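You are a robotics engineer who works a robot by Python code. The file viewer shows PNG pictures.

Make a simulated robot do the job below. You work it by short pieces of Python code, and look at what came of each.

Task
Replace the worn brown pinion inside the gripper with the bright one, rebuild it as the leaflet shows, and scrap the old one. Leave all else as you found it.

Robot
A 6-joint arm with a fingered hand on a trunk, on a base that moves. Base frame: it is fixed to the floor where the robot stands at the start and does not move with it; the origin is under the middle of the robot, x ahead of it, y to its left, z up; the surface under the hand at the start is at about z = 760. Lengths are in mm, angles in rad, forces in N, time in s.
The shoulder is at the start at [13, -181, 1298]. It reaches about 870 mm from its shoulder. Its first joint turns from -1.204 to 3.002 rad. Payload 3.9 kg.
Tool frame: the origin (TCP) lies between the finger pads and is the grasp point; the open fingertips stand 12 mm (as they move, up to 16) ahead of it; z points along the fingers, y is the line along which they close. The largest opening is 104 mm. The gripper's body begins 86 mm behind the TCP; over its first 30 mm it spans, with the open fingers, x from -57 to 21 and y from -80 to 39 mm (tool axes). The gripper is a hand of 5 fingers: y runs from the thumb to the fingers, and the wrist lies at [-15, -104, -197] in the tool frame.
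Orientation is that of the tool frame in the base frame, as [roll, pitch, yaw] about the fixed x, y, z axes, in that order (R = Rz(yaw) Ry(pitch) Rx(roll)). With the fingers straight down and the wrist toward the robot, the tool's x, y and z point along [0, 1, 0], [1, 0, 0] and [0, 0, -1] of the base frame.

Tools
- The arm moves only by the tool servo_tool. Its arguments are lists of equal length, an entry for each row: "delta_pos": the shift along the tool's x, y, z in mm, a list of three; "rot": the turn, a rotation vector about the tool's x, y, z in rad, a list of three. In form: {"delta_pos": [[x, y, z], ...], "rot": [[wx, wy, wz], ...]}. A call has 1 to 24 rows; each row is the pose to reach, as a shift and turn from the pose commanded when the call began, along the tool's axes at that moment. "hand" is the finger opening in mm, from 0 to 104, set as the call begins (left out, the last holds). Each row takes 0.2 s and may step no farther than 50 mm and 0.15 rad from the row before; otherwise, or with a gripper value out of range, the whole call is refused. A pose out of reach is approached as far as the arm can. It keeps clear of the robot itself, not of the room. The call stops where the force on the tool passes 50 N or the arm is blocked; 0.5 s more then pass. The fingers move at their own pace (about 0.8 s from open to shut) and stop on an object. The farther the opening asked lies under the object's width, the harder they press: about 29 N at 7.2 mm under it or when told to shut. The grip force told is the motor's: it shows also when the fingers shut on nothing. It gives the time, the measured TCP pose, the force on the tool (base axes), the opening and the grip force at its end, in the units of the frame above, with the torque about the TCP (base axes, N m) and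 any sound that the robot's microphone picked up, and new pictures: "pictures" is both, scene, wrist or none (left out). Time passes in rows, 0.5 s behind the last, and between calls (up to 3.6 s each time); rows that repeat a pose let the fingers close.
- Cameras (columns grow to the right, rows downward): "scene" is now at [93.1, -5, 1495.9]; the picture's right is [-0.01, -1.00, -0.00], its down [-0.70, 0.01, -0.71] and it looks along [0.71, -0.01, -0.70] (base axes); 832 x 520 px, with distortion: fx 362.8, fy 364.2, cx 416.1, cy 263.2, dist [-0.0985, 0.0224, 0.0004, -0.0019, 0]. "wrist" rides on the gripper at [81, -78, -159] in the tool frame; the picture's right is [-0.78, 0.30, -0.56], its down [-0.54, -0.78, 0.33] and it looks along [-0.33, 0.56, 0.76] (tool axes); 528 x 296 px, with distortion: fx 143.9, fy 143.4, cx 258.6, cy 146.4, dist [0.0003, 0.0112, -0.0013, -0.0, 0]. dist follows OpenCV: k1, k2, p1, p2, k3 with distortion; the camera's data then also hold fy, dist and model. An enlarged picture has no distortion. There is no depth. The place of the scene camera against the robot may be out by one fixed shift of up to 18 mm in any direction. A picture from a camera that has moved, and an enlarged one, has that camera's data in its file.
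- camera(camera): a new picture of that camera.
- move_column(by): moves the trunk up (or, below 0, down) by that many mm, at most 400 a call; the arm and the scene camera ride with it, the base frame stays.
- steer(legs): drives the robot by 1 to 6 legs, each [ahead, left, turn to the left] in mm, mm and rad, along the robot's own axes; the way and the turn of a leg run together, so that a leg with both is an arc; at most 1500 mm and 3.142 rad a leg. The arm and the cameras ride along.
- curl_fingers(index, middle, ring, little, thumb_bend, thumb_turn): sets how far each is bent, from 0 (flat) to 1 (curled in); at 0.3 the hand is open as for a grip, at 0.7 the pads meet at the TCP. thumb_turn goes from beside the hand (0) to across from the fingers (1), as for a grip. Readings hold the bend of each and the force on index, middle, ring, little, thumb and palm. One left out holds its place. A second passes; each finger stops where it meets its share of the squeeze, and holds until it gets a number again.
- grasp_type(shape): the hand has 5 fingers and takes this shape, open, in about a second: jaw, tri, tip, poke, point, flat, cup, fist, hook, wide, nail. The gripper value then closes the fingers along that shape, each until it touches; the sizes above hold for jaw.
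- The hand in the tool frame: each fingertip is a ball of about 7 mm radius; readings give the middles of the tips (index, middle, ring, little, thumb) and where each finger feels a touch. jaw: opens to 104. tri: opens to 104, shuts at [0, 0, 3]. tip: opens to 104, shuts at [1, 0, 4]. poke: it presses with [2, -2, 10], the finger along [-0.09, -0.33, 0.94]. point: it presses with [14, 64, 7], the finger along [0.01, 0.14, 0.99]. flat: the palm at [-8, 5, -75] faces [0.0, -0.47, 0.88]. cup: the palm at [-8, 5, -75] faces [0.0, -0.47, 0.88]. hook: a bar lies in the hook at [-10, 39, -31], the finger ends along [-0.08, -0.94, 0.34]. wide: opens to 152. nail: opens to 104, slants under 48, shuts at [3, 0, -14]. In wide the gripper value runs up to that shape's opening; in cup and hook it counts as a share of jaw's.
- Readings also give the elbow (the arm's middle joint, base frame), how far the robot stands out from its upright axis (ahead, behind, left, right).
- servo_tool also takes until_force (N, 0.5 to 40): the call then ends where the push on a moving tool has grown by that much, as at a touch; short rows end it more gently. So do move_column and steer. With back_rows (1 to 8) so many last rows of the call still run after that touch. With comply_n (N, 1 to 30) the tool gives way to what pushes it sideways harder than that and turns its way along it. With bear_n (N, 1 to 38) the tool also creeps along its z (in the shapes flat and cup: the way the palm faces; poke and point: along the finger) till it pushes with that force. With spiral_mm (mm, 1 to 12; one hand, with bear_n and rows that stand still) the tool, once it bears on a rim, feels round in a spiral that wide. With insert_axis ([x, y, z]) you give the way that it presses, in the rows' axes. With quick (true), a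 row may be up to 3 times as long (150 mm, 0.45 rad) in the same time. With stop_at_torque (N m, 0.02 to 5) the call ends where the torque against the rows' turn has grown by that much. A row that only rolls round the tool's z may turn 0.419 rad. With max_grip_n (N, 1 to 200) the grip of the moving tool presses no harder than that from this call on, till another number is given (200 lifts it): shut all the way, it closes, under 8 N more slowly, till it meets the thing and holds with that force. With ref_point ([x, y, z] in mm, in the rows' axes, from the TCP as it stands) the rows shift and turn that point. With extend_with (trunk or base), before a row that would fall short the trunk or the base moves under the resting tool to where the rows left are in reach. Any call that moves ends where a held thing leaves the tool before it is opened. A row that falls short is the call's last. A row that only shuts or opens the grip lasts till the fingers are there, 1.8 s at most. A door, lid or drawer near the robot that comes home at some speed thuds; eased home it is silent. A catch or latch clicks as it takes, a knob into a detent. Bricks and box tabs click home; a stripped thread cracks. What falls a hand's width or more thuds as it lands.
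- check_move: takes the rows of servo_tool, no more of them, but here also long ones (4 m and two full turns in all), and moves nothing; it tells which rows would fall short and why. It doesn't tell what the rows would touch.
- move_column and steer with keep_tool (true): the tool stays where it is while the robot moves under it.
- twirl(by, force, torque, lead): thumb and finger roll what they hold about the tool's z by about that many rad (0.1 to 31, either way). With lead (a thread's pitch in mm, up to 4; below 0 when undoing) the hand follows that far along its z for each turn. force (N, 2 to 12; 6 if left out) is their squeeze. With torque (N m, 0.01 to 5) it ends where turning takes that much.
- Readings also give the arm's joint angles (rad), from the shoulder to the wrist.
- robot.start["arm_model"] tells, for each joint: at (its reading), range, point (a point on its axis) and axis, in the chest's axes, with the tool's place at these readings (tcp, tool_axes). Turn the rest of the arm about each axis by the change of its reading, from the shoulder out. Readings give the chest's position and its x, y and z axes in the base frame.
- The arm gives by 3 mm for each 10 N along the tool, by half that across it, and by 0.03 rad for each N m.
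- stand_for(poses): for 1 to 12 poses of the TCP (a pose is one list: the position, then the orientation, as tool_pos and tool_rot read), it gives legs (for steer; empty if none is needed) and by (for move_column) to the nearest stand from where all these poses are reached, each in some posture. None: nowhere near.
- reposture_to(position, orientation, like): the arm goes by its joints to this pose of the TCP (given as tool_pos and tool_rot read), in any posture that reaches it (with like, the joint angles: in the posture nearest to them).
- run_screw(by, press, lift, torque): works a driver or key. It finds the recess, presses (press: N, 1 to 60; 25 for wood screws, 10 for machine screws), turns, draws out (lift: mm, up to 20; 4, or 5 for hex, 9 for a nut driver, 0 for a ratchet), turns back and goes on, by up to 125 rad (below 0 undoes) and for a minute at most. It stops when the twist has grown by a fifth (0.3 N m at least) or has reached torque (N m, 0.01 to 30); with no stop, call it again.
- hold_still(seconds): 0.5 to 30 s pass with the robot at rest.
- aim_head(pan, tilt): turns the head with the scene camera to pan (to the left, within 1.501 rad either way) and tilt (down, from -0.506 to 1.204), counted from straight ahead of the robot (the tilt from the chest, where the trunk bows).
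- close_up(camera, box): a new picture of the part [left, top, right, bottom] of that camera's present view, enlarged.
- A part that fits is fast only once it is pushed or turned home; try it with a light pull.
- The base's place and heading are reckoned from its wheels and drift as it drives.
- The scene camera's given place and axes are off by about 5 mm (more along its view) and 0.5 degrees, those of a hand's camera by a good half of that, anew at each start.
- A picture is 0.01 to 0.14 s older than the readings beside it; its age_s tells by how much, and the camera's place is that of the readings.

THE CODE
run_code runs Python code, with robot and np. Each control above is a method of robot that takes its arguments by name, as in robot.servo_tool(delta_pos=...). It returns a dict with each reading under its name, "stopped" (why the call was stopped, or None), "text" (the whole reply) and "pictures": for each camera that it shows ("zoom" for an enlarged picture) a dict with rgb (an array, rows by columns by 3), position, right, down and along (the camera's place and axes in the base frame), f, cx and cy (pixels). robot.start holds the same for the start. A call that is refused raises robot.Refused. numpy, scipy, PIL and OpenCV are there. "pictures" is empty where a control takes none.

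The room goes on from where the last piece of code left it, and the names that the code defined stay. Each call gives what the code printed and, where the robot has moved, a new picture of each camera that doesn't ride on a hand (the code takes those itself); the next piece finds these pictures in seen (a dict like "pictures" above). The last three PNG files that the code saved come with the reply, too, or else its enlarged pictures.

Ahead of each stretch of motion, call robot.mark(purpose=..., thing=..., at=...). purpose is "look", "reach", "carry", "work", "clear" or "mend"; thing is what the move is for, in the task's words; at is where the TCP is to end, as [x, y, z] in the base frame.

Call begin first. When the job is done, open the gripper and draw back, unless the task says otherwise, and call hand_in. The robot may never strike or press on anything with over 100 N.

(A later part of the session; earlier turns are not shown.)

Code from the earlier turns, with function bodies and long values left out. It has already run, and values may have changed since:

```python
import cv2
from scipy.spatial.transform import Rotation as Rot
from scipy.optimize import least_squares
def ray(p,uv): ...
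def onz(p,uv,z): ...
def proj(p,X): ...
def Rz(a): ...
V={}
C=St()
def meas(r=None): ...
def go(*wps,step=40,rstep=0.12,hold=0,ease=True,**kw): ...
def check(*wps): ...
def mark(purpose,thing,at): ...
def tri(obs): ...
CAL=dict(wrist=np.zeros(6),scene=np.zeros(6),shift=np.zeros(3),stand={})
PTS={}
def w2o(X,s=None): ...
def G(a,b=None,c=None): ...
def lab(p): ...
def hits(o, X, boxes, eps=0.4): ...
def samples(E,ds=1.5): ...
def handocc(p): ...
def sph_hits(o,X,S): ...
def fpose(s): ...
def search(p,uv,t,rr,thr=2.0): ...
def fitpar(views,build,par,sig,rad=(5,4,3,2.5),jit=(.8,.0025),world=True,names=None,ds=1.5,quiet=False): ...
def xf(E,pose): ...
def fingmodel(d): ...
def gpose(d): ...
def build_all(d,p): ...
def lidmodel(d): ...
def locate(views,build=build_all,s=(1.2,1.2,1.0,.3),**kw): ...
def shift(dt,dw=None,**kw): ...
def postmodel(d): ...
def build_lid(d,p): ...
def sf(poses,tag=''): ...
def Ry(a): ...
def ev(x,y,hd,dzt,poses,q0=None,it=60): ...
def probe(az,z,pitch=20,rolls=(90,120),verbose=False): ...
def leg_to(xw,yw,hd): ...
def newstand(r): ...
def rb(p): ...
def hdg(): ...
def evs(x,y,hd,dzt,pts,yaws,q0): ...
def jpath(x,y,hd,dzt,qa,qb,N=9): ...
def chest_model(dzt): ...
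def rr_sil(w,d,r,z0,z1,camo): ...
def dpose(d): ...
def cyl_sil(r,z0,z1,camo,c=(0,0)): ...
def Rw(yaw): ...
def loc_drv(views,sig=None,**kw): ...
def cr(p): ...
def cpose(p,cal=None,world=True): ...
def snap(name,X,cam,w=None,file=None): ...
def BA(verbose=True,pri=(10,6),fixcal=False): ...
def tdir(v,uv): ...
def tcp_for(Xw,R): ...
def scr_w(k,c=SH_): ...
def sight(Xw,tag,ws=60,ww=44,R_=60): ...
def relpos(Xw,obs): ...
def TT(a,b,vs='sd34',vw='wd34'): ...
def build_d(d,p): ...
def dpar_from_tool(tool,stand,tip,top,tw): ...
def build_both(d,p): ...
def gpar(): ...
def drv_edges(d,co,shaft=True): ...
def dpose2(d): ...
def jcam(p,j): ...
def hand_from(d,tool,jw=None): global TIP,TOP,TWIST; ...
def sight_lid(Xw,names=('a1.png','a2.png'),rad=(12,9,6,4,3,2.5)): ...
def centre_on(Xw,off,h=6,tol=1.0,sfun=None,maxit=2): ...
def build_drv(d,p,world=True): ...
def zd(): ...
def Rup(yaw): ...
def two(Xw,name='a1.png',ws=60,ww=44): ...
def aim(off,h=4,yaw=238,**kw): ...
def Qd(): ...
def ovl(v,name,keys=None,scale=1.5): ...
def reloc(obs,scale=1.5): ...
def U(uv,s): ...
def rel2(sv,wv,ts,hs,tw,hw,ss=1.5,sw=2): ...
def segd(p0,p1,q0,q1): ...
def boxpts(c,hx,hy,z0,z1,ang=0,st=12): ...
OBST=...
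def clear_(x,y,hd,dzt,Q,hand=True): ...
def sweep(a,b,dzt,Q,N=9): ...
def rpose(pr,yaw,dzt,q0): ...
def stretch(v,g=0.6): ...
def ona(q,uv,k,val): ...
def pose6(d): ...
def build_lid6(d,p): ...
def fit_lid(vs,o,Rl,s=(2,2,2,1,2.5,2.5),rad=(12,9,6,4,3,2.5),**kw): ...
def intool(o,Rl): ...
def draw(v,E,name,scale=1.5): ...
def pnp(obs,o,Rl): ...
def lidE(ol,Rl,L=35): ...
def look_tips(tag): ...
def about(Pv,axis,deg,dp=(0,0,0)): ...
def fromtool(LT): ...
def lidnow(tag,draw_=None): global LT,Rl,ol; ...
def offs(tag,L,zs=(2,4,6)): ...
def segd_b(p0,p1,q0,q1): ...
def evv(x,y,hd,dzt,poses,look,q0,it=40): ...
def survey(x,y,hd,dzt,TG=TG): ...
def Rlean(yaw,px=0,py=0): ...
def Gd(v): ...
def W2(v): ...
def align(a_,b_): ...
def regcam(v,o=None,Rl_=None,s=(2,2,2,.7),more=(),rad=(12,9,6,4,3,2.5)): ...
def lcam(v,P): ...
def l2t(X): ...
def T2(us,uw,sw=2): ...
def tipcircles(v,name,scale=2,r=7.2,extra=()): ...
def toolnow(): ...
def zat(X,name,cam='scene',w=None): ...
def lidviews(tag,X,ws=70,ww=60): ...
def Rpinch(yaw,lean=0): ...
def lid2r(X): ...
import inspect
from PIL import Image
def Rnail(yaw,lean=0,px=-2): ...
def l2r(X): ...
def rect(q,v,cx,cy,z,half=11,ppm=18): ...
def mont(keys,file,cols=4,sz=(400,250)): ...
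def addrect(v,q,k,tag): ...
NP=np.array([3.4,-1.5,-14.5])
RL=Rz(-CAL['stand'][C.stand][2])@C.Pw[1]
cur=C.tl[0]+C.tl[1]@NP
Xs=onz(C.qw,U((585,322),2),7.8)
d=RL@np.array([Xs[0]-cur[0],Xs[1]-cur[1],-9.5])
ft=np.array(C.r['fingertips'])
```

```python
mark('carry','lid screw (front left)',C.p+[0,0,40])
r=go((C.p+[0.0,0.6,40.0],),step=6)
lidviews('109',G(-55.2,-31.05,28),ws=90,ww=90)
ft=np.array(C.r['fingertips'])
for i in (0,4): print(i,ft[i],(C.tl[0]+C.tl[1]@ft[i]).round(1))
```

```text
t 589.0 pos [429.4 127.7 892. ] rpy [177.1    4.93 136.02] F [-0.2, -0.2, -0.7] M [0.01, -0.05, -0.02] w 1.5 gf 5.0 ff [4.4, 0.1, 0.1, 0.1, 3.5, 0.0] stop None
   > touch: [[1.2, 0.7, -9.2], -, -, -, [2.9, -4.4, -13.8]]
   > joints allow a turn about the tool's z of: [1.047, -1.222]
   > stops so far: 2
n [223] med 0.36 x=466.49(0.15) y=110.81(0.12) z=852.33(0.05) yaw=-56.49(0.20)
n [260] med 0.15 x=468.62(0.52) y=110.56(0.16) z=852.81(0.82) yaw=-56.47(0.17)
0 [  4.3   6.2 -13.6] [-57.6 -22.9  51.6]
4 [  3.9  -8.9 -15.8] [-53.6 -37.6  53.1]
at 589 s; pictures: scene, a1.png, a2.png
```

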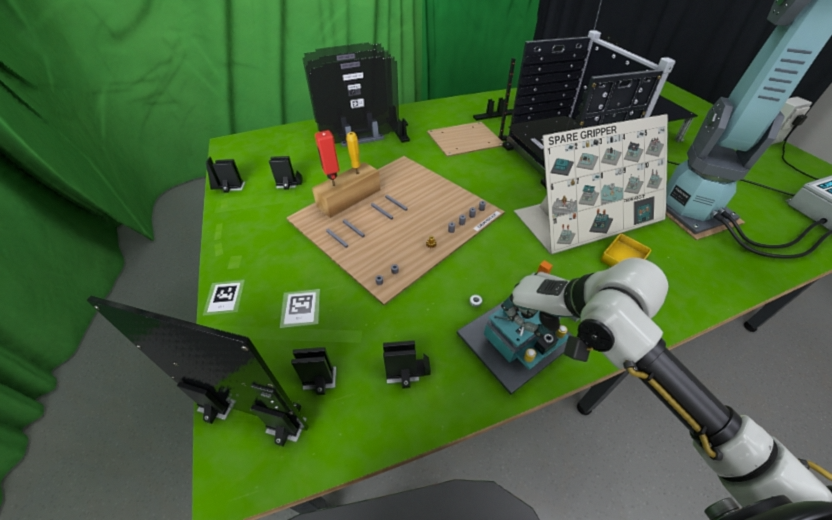

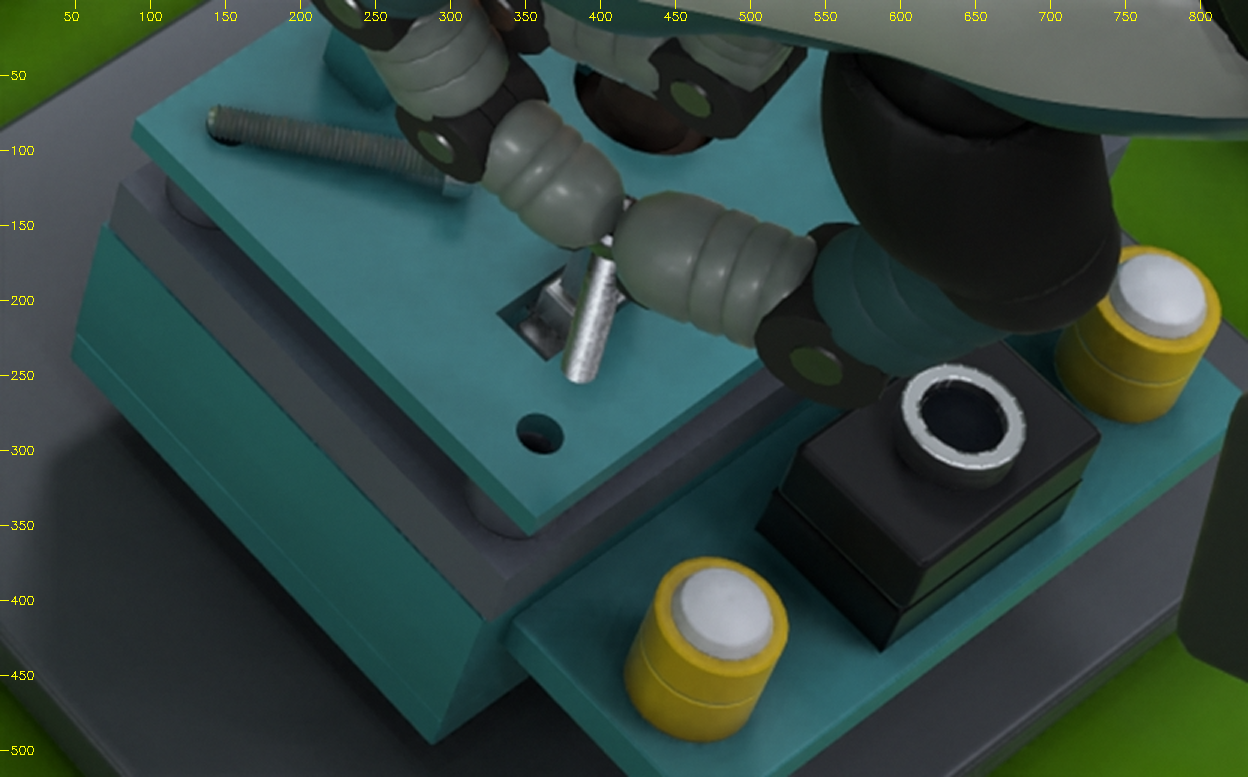

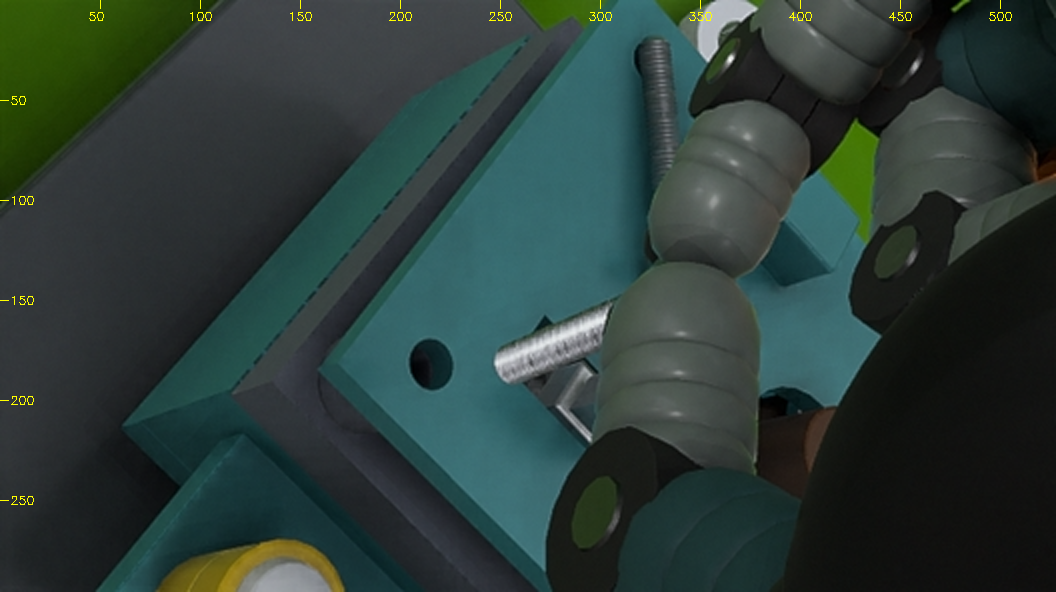

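```python
Xt=T2((579,369),(511,366)); Xu=T2((603,268),(612,321))
# axis from the two image lines
def plane(q,u1,u2):
    o,v1=ray(q,u1); o,v2=ray(q,u2); n_=np.cross(v1,v2); return n_/np.linalg.norm(n_)
def axis2(qa,ua,qb,ub):
    d=np.cross(plane(qa,*ua),plane(qb,*ub)); d/=np.linalg.norm(d); return d if d[2]<0 else -d
dl=axis2(C.qs,(U((579,369),1.5),U((603,268),1.5)),C.qw,(U((511,366),2),U((612,321),2)))
print('axis lid',dl.round(3),'tool',(dl@C.tl[1]).round(3))
STIP=l2t(Xt); SAX=dl@C.tl[1]; print(STIP, STIP-35*SAX)
print({k:np.round(v,1).tolist() for k,v in PTS.items()} if isinstance(PTS,dict) else PTS)
a=snap('sd110',w2o([640,397,780]),'scene',w=70); ovl(a,'a1.png',keys=['x'])
```

```text
lid [-51.3 -31.1  13.3] tool [ 3.4 -5.2 24.4] err 0.3
lid [-51.4 -29.1  34.1] tool [ 1.3 -2.2  3.8] err 0.8
axis lid [ 0.05 -0.06 -1.  ] tool [ 0.05 -0.12  0.99]
[ 3.4  -5.23 24.44] [  1.75  -0.92 -10.26]
{'BL': [463.6, 188.3, 853.4], 'BR': [533.5, 79.4, 853.4], 'FL': [397.2, 145.6, 853.4], 'FR': [467.1, 36.3, 853.4], 'L1': [450.5, 155.7, 930.8], 'L2': [460.8, 140.1, 930.9], 'L3': [441.8, 127.9, 930.9], 'L4': [432.1, 143.6, 930.9], 'R1': [488.7, 96.7, 930.9], 'R2': [498.7, 81.2, 930.9], 'R3': [479.7, 69.0, 930.9], 'R4': [469.9, 84.6, 930.9], 'bF': [562.9, 400.3, 768.1], 'bR': [881.7, 58.4, 768.1], 'brg': [464.5, 112.1, 863.6], 'd1': [626.6, 412.5, 784.2], 'd2': [660.6, 376.0, 784.2], 'dh': [929.3, 549.1, 838.8], 'dtop': [930.2, 548.0, 994.9], 'h1': [803.2, 223.2, 792.9], 'h2': [833.7, 190.3, 792.9], 'h3': [864.5, 157.6, 792.9], 'h4': [895.3, 124.7, 792.9], 'k1': [868.7, 563.3, 838.8], 'k2': [997.6, 424.5, 838.8], 'k3': [919.7, 611.0, 838.8], 'k4': [1048.5, 472.5, 838.8], 'lab1': [811.5, 161.1, 768.2], 'p1': [601.8, 631.0, 760.4], 'p2': [606.9, 565.2, 760.5], 'p3': [523.3, 558.3, 760.5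], 'p4': [518.0, 624.1, 760.5], 'pin': [749.3, 281.3, 795.1], 'r1': [749.4, 499.5, 777.2], 'sBL': [461.5, 175.2, 856.7], 'sFL': [409.4, 141.7, 856.7], 'sFR': [468.8, 49.3, 856.7], 't1': [594.8, 623.2, 760.4], 't2': [598.9, 571.8, 760.5], 't3': [547.6, 567.6, 760.5], 't4': [543.4, 619.0, 760.5], 'yh': [987.6, 487.1, 838.8], 'ytop': [987.0, 489.9, 964.8], 'sBR': [520.8, 82.9, 856.7]}
at 589 s; pictures: a1.png
```

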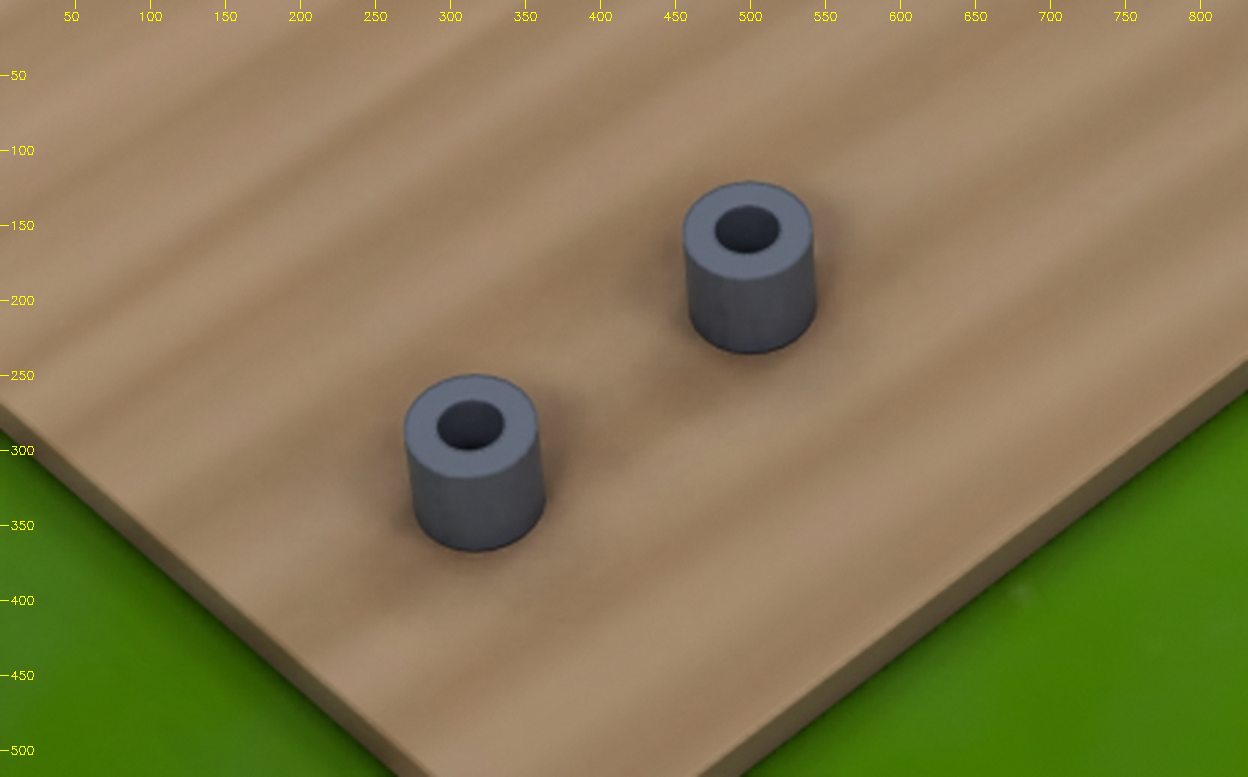

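```python
D1=onz(cr(V['sd110']),U((470,425),1.5),784.2); D2=onz(cr(V['sd110']),U((747,229),1.5),784.2); print(D1,D2,w2o(PTS['d1']),w2o(PTS['d2']))
def Rscr(yaw,ax):
    R=Rw(yaw); v=R@ax; t=np.array([0,0,-1.]); k=np.cross(v,t); s=np.linalg.norm(k)
    return Rot.from_rotvec(k/s*np.arctan2(s,v@t)).as_matrix()@R
RS=Rscr(133,SAX)
tgt=D1+[0,0,8]-RS@STIP
p1=C.p+(tgt-C.p)*[0.06,0.06,0]+[0,0,20]; p2=C.p+(tgt-C.p)*[0.45,0.45,0]+[0,0,15]; p3=tgt+[-12,-15,22]
check((p1,),(p2,RS),(p3,RS),(tgt,RS))
mark('carry','lid screw (front left)',tgt)
r=go((p1,),(p2,RS),(p3,RS),(tgt,RS),step=26)
def pair(tag,Xr,ws=50,ww=60):
    a=snap('s'+tag,Xr,'scene',w=ws); c=snap('w'+tag,Xr,'wrist',w=ww); ovl(a,'a1.png',keys=['x']); ovl(c,'a2.png',keys=['x'],scale=2); C.qs=cr(a); C.qw=cr(c); C.tl=toolnow()
pair('111',D1+[0,0,10],ws=70,ww=70)
```

```text
[647.01 396.01 784.2 ] [680.04 358.48 784.2 ] [647.1  395.94 784.2 ] [679.97 358.37 784.19]
every row is in reach
t 593.3 pos [651.  392.9 811.7] rpy [173.15   2.69 131.09] F [-0.6, 0.7, 0.0] M [-0.01, -0.02, -0.02] w 0.0 gf 5.0 ff [8.7, 0.1, 0.0, 0.0, 5.5, 0.1] stop None
   > touch: [[1.6, 3.1, -9.8], -, -, -, [3.0, -4.0, -11.4]]
   > joints allow a turn about the tool's z of: [0.175, -0.698]
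   > stops so far: 2
at 593 s; pictures: scene, a1.png, a2.png
```

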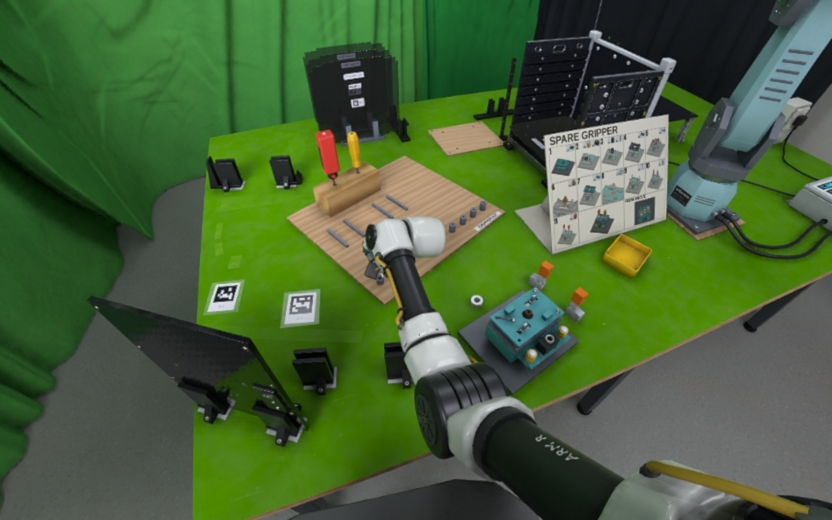

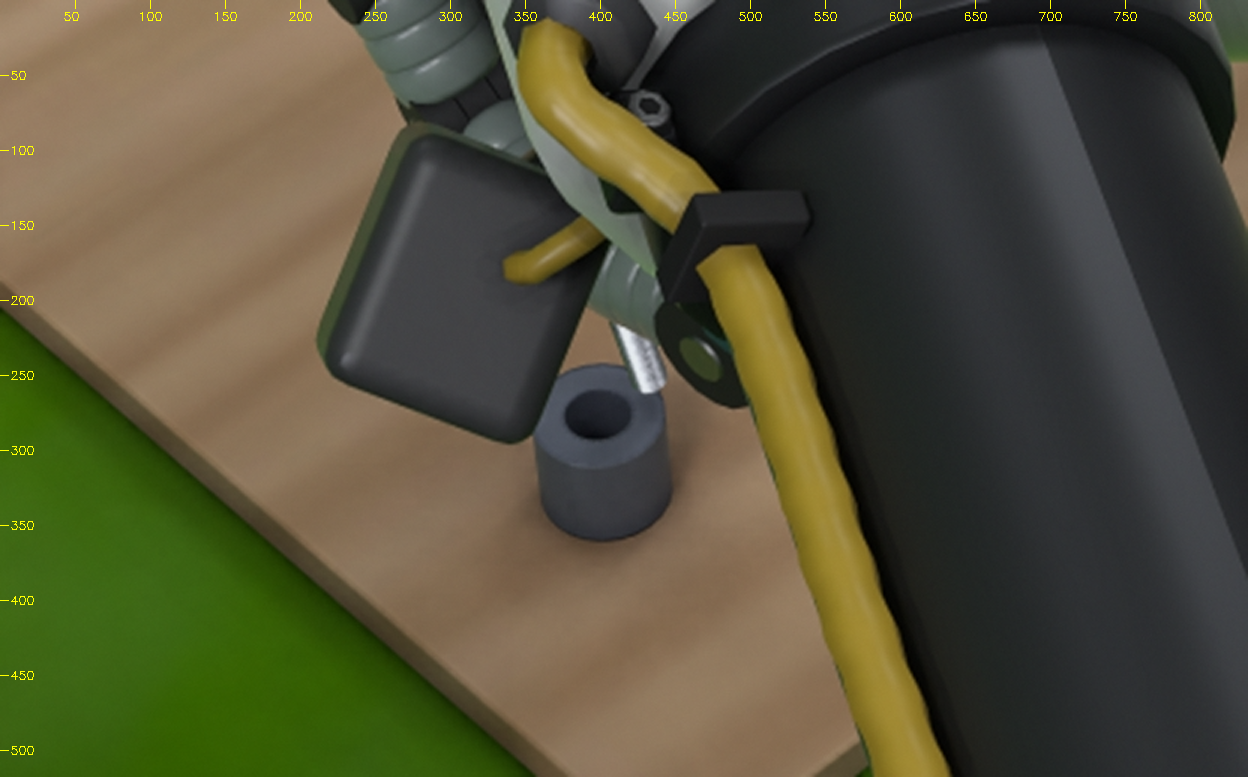

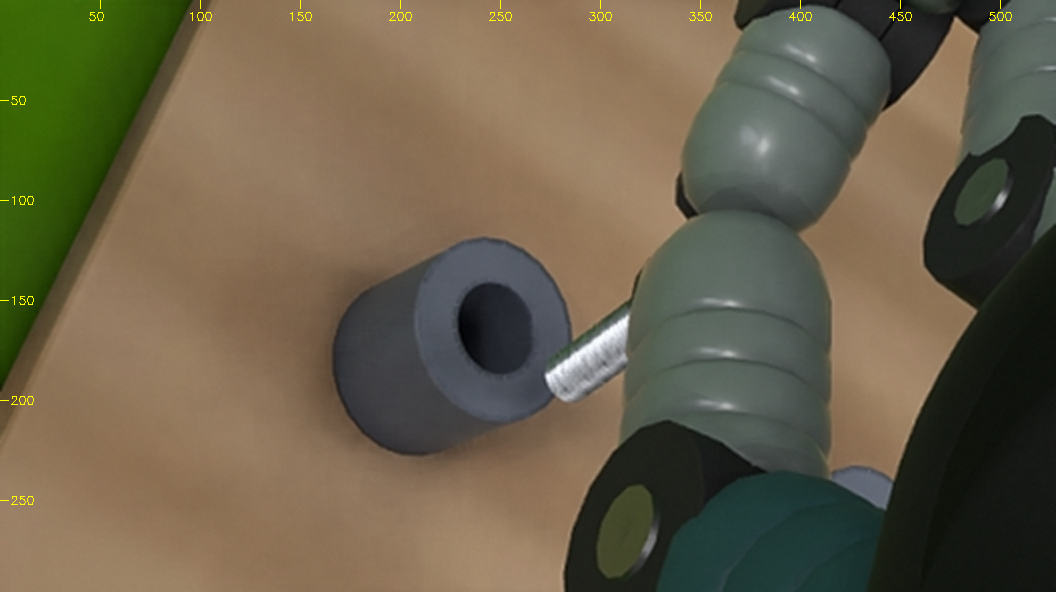

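```python
def TT(us,uw,name=''):
    X,e=tri([(C.qs,U(us,1.5)),(C.qw,U(uw,2))]); print(name,X.round(1),'tool',l2t(X).round(1),'err %.1f'%e); return X
Xh=TT((598,414),(495,328),'hole'); Xt=TT((651,382),(563,381),'tip')
dl=axis2(C.qs,(U((651,382),1.5),U((628,326),1.5)),C.qw,(U((563,381),2),U((630,330),2))); print(dl,dl@C.tl[1])
print(C.qs['position'],C.qw['position'])
print('hole on z',onz(C.qs,U((598,414),1.5),784.2),onz(C.qw,U((495,328),2),784.2))
# tip on a sphere of radius 35 about the head's underside
def onsph(q,uv,c,r_):
    o,v=ray(q,uv); b=v@(o-c); D=b*b-((o-c)@(o-c)-r_*r_); return o+v*(-b+np.sqrt(D))
ch=C.tl[0]+C.tl[1]@np.array([2.0,-1,-10.3])
for q,uv in ((C.qs,U((651,382),1.5)),(C.qw,U((563,381),2))):
    X=onsph(q,uv,ch,35); print(X.round(1),l2t(X).round(1))
print(C.r['fingertips'])
```

```text
hole [652.9 395.8 778.6] tool [ 2.4 -1.8 32. ] err 1.0
tip [652.2 388.4 785.8] tool [-3.1 -6.3 24.5] err 1.1
[ 0.17 -0.14 -0.98] [-0.17 -0.08  0.98]
[  86.88  341.37 1440.57] [521.67 396.7  955.81]
hole on z [647.08 395.98 784.2 ] [649.6  395.13 784.2 ]
[650.6 388.8 786.1] [-1.8 -7.1 24. ]
[652.8 387.9 786.5] [-4.  -6.1 23.8]
[[3.6, 4.8, -14.2], [-8.0, -3.3, -56.0], [-25.0, -5.3, -64.1], [-35.5, -6.0, -69.5], [3.8, -8.5, -14.5]]
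at 593 s; pictures: none, as the robot has not moved
```

```python
print(C.p,C.tl[0],meas()[0])
STIP=np.array([-3.2,-6.4,24.0]); SAX=np.array([-0.15,-0.14,0.98]); SAX/=np.linalg.norm(SAX)
tipc=C.p+C.R@STIP
RS=Rscr(133,SAX)
tgt=tipc+[-3.3,7.2,1.5]-RS@STIP
check((tgt,RS))
r=go((tgt,RS),step=6,rstep=0.08)
pair('112',D1+[0,0,10],ws=70,ww=70)
print(C.p,C.tl[0],C.r['fingertips'])
```

```text
[650.11 395.76 817.23] [651.94 393.8  810.62] [651.  392.9 811.7]
every row is in reach
t 595.3 pos [648.8 398.1 815.2] rpy [171.94  -8.54 131.95] F [0.1, 0.0, 0.3] M [-0.02, -0.02, 0.01] w 0.0 gf 4.9 ff [8.4, 0.0, 0.1, 0.0, 5.5, 0.0] stop None
   > touch: [[1.9, 3.2, -10.6], -, -, -, [3.2, -3.8, -10.9]]
   > joints allow a turn about the tool's z of: [0.524, -0.524]
   > stops so far: 2
[649.66 399.01 819.17] [650.27 399.07 814.92] [[3.6, 4.8, -14.2], [-8.0, -3.3, -56.0], [-25.0, -5.3, -64.1], [-35.5, -6.0, -69.5], [3.8, -8.5, -14.5]]
at 595 s; pictures: scene, a1.png, a2.png
```

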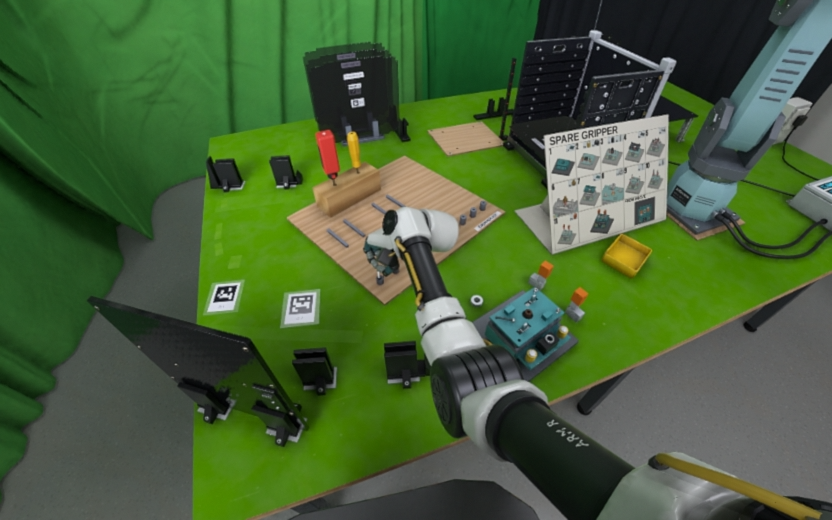

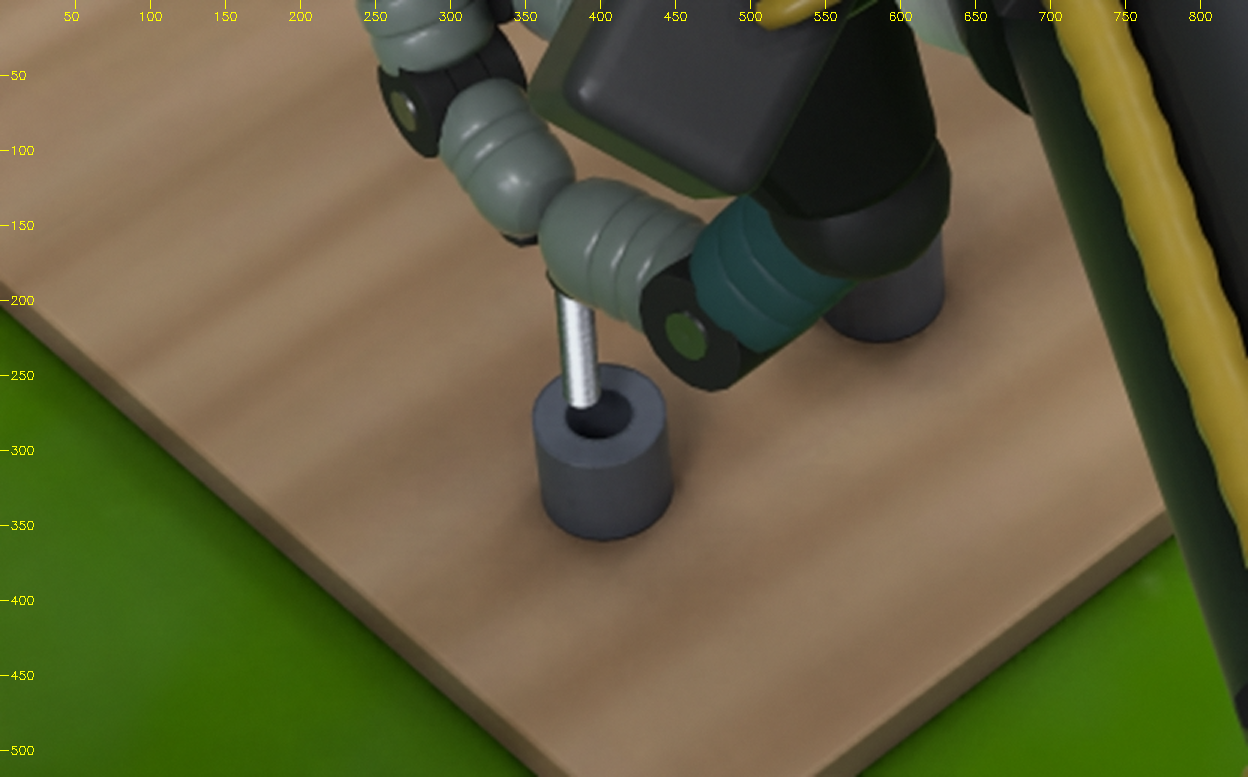

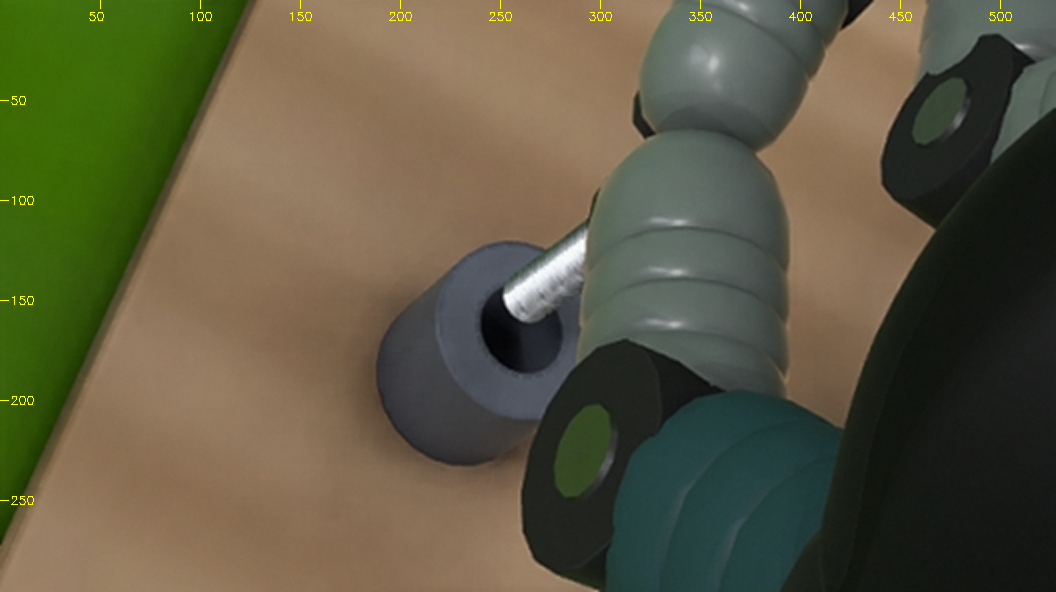

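```python
ch=C.tl[0]+C.tl[1]@np.array([2.0,-1,-10.3])
offs=[]
for q,uv,uh in ((C.qs,U((583,395),1.5),U((599,414),1.5)),(C.qw,U((524,301),2),U((522,329),2))):
    X=onsph(q,uv,ch,35); H=onz(q,uh,784.2); print(X.round(1),l2t(X).round(1),H.round(1),(H-X).round(1)); offs.append(H-X)
Xh=TT((599,414),(522,329),'hole'); Xt=TT((583,395),(524,301),'tip')
```

```text
[645.2 397.5 790.3] [-1.5 -8.3 23.8] [647.  395.8 784.2] [ 1.8 -1.6 -6.1]
[648.9 396.9 790.2] [-4.3 -5.9 23.8] [650.9 395.2 784.2] [ 2.  -1.7 -6. ]
hole [660.7 397.1 768.1] tool [-15.3  -0.   45.5] err 0.1
tip [658.1 398.7 775.3] tool [-11.3   0.1  38.8] err 0.1
at 595 s; pictures: none, as the robot has not moved
```

```python
from scipy.ndimage import map_coordinates,gaussian_filter
def circfit(q,v,c0,z,r0,rng=1.5,angs=None,ch=None,verbose=True):
    im=gaussian_filter(v['rgb'].astype(float),(1.0,1.0,0)); c=np.array(c0[:2],float); r_=r0
    angs=np.radians(np.arange(0,360,5)) if angs is None else np.radians(angs)
    for it in range(3):
        rr=np.arange(-rng,rng,0.02)+r_; P=[]; Wt=[]
        for t in angs:
            e=np.array([np.cos(t),np.sin(t)]); X=np.c_[c+rr[:,None]*e,np.full(len(rr),z)]; uv=proj(q,X)
            g=np.array([np.gradient(map_coordinates(im[...,k],[uv[:,1],uv[:,0]],order=1)) for k in range(3)]); g=gaussian_filter(np.linalg.norm(g,axis=0),3)
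            i=g.argmax(); P.append(c+rr[i]*e); Wt.append(g[i])
        P=np.array(P); s=least_squares(lambda x:(np.linalg.norm(P-x[:2],axis=1)-x[2]),[*c,r_],loss='cauchy',f_scale=0.1); c=s.x[:2]; r_=s.x[2]; rng*=0.6
    if verbose: print('centre',c.round(2),'r %.3f'%r_,'med %.3f'%np.median(np.abs(s.fun)))
    return np.r_[c,z],r_
for q,v,c0 in ((cr(V['sd110']),V['sd110'],(647,396)),(C.qs,V['s112'],(647,395.8)),(cr(V['w111']),V['w111'],(649.6,395.1)),(C.qw,V['w112'],(650.9,395.2))):
    circfit(q,v,c0,784.2,9.2,1.2); circfit(q,v,c0,784.2,4.6,1.0)
print(C.qw['position'])
```

```text
centre [647.05 395.99] r 9.028 med 0.051
centre [647.03 395.99] r 4.439 med 0.021
centre [646.88 395.93] r 9.112 med 0.081
centre [647.04 395.89] r 4.470 med 0.041
centre [649.62 395.15] r 9.033 med 0.075
centre [649.72 395.13] r 4.426 med 0.030
centre [650.54 395.48] r 8.893 med 0.095
centre [650.88 395.34] r 4.458 med 0.040
[536.97 375.47 971.96]
at 595 s; pictures: none, as the robot has not moved
```

```python
p1=C.p+[1.8,-1.6,-3]; tgt=C.p+[1.8,-1.6,-21.5]
mark('carry','lid screw (front left)',tgt)
r=go((p1,),(tgt,),step=4,until_force=2.0)
pair('113',D1+[0,0,10],ws=70,ww=70)
print(C.p,C.tl[0],C.r['fingertips'])
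```

```text
t 597.0 pos [650.6 396.2 794.4] rpy [171.94  -8.54 131.95] F [0.3, -0.5, -0.2] M [-0.01, 0.02, -0.02] w 0.0 gf 4.8 ff [8.4, 0.0, 0.0, 0.0, 5.5, 0.1] stop None
   > touch: [[2.6, 3.0, -9.7], -, -, -, [3.0, -3.5, -10.7]]
   > joints allow a turn about the tool's z of: [0.524, -0.349]
   > stops so far: 2
[651.46 397.41 797.67] [651.42 399.   794.78] [[3.6, 4.8, -14.2], [-8.0, -3.3, -56.0], [-25.0, -5.3, -64.1], [-35.5, -6.0, -69.5], [3.8, -8.5, -14.5]]
at 597 s; pictures: scene, a1.png, a2.png
```

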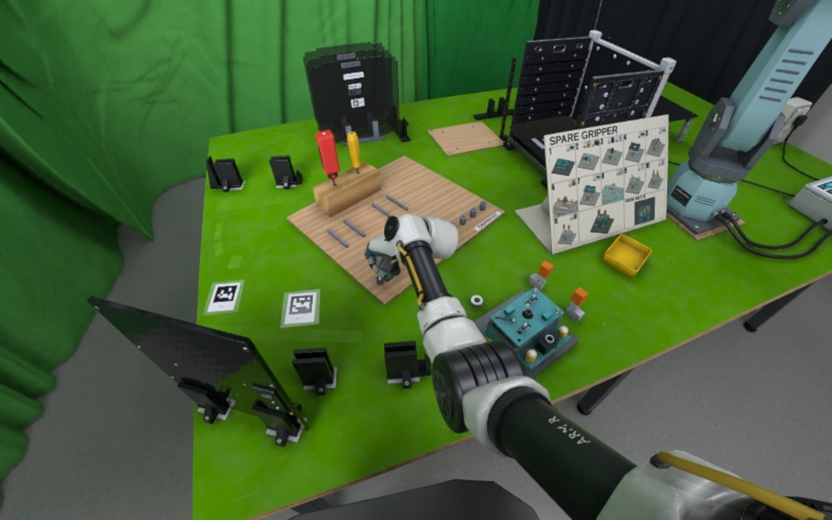

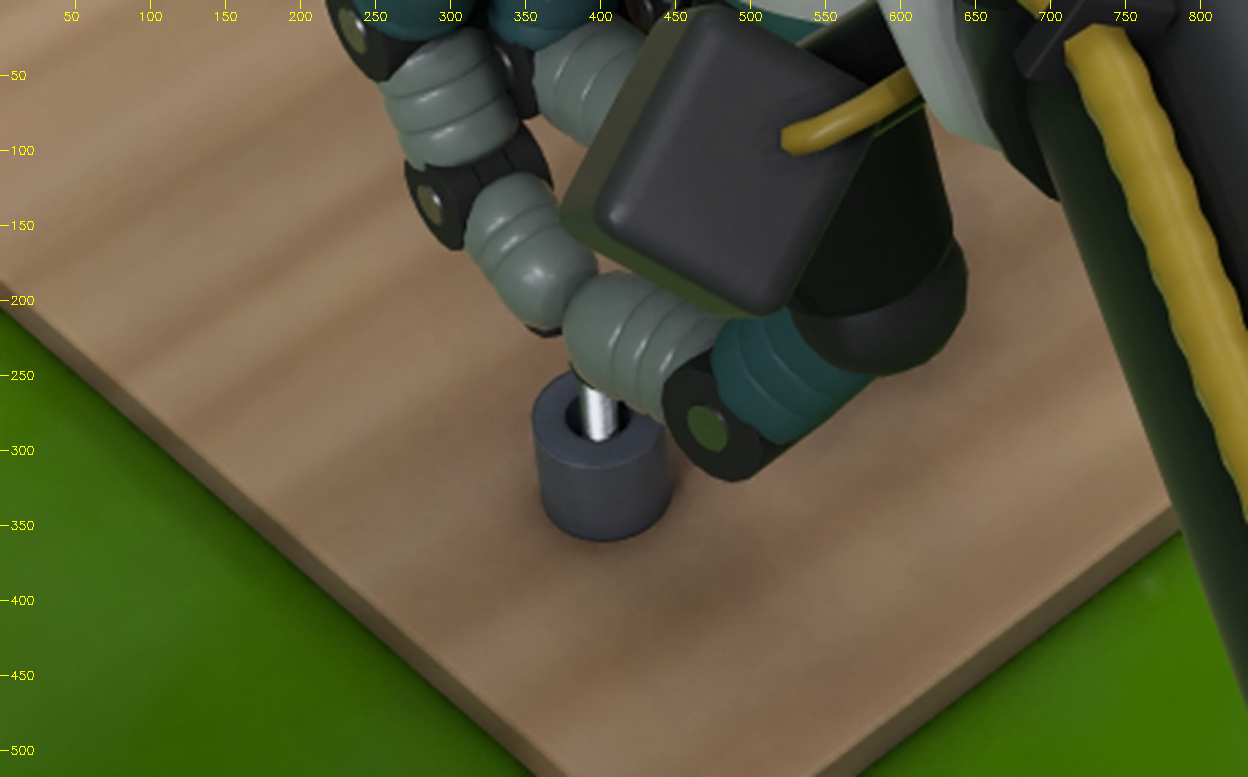

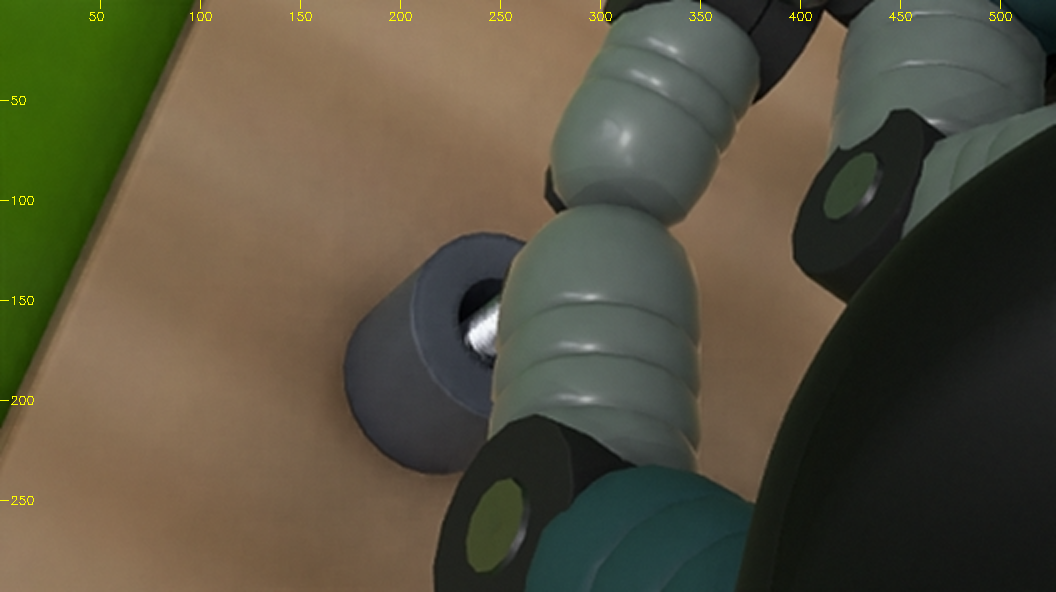

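```python
a=snap('s114',w2o(G(-40,15,3)),'scene',w=70); b=snap('sL114',w2o(G(0,0,0)),'scene',w=139)
Ps=regcam(b,s=(2,2,.05,.7)); q=lcam(a,Ps)
im=np.ascontiguousarray(rect(q,a,-35,10,4.5,half=35,ppm=14))
for k in range(-70,1,10):
    x=int((k+70)*14); cv2.line(im,(x,0),(x,12),(255,255,0),1); cv2.putText(im,str(k),(x+2,24),0,0.45,(255,255,0),1)
for k in range(-20,46,10):
    y=int((45-k)*14); cv2.line(im,(0,y),(12,y),(255,255,0),1); cv2.putText(im,str(k),(14,y+4),0,0.45,(255,255,0),1)
Image.fromarray(im).save('a1.png'); ovl(b,'a2.png',keys=['x'])
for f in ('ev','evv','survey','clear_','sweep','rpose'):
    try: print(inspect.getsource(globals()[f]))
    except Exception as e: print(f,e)
print(OBST)
```

```text
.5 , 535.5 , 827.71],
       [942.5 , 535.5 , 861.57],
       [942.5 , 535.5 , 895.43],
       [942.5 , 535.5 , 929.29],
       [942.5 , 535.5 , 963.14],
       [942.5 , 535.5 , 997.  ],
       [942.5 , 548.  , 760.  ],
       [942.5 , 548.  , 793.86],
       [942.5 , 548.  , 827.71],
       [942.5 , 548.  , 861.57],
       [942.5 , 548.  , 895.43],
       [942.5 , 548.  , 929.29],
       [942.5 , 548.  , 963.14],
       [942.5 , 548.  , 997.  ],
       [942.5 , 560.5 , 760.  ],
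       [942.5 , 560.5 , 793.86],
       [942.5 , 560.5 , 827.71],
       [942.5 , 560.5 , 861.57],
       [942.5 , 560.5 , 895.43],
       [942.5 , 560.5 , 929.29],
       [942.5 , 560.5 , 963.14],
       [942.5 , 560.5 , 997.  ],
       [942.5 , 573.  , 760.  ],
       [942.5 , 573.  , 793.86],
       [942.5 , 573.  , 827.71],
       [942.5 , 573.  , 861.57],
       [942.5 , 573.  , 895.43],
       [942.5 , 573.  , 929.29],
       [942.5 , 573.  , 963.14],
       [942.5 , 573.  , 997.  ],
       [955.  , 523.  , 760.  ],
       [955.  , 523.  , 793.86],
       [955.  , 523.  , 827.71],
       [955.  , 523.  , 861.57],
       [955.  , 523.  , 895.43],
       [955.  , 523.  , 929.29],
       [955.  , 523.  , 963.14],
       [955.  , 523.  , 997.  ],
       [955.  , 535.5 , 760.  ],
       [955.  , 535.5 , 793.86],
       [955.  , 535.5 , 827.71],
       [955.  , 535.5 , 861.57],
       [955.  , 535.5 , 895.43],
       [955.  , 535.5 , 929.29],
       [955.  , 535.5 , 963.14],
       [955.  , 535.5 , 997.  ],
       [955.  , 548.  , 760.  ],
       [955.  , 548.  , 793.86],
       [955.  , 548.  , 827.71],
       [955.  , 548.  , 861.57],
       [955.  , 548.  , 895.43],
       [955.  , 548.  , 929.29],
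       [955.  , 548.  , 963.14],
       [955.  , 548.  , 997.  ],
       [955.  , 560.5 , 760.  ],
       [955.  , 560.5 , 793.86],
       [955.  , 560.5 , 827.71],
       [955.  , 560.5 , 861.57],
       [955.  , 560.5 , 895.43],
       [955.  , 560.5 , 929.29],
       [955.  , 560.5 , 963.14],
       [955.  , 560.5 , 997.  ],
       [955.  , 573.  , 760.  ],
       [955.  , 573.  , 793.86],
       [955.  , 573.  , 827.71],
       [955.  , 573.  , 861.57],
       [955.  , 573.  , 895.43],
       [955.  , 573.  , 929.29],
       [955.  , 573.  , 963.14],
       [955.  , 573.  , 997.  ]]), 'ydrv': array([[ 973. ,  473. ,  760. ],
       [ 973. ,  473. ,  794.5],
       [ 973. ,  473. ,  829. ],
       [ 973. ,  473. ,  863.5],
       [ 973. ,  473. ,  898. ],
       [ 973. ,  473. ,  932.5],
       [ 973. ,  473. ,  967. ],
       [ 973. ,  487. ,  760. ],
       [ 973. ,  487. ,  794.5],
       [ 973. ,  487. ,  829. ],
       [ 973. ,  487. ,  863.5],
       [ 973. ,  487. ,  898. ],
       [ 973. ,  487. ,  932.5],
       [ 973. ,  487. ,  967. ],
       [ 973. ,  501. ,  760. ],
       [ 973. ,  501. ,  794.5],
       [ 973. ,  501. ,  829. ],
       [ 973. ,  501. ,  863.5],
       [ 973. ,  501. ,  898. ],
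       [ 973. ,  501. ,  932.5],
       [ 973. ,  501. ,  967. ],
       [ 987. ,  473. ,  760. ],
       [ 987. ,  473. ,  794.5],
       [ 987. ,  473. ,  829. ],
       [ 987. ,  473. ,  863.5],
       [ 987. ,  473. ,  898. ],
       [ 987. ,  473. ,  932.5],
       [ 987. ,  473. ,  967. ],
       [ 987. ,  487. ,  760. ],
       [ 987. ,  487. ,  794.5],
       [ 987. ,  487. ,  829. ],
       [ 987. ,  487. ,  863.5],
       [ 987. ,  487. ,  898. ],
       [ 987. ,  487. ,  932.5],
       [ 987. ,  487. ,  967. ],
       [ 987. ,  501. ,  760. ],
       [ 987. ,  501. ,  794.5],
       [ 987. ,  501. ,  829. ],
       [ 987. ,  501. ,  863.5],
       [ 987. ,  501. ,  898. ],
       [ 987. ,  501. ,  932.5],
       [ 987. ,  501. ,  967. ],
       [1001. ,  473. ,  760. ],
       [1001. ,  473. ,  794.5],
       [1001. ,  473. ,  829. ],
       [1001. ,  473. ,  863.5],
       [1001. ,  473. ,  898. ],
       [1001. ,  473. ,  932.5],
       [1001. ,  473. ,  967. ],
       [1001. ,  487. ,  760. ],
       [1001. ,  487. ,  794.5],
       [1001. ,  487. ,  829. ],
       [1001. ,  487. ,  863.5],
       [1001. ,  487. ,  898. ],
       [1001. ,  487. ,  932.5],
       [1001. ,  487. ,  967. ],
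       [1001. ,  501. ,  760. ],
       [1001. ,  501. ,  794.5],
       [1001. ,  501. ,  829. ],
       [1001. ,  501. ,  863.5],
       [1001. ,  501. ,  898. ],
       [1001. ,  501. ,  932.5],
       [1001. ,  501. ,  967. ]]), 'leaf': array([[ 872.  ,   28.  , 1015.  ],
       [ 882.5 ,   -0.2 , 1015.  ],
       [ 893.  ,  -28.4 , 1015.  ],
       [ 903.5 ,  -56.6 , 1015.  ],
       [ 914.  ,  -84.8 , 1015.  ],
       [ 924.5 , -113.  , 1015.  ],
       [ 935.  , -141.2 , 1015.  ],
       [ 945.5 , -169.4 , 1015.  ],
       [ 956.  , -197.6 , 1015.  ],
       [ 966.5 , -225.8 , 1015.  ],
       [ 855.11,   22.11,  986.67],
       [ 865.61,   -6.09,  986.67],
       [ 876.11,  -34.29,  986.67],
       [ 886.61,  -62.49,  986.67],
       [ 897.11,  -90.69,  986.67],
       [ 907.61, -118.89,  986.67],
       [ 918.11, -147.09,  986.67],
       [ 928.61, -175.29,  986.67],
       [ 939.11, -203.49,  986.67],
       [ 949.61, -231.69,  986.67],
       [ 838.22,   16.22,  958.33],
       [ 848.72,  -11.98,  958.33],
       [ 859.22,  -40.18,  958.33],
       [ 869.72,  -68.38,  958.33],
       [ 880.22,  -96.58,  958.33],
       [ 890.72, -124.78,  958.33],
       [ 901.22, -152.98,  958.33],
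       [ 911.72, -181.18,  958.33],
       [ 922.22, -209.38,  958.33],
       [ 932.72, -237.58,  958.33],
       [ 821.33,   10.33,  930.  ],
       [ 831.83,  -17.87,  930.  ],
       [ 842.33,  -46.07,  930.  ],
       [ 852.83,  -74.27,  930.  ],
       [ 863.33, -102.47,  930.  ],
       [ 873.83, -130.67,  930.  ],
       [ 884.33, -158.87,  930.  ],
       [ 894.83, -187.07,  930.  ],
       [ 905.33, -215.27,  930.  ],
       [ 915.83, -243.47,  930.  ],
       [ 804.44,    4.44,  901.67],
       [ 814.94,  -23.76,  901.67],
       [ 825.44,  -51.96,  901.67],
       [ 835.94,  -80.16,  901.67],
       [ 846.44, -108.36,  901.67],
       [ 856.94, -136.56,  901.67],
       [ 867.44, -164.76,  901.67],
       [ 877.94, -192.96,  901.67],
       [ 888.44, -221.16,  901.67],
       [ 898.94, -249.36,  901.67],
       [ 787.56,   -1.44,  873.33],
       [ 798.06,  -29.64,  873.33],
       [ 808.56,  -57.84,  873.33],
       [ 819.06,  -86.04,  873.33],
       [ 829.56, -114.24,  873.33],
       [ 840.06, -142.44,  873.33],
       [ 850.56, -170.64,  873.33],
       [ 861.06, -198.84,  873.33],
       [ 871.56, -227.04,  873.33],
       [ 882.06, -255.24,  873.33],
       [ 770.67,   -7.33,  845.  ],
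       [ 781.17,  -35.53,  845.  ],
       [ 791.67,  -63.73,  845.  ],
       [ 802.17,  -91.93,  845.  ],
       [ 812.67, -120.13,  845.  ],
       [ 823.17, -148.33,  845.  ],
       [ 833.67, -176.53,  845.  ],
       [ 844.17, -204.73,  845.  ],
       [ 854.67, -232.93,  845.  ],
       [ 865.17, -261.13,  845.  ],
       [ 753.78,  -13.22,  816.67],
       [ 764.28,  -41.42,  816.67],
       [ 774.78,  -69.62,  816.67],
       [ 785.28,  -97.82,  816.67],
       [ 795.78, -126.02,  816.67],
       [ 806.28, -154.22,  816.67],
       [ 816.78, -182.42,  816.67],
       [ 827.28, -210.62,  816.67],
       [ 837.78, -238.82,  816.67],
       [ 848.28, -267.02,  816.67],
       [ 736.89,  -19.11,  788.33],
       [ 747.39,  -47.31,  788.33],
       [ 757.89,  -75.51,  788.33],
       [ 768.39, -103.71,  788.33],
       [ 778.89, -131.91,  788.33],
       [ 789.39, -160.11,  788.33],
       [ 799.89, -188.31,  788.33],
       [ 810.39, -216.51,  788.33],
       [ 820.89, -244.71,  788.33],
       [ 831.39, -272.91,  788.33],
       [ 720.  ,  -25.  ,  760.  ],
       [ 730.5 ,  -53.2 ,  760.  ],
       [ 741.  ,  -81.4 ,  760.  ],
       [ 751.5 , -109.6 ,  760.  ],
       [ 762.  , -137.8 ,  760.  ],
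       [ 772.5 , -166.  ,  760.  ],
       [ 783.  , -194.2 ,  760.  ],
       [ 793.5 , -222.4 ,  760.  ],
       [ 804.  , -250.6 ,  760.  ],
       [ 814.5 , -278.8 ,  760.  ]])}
at 597 s; pictures: a1.png, a2.png
```

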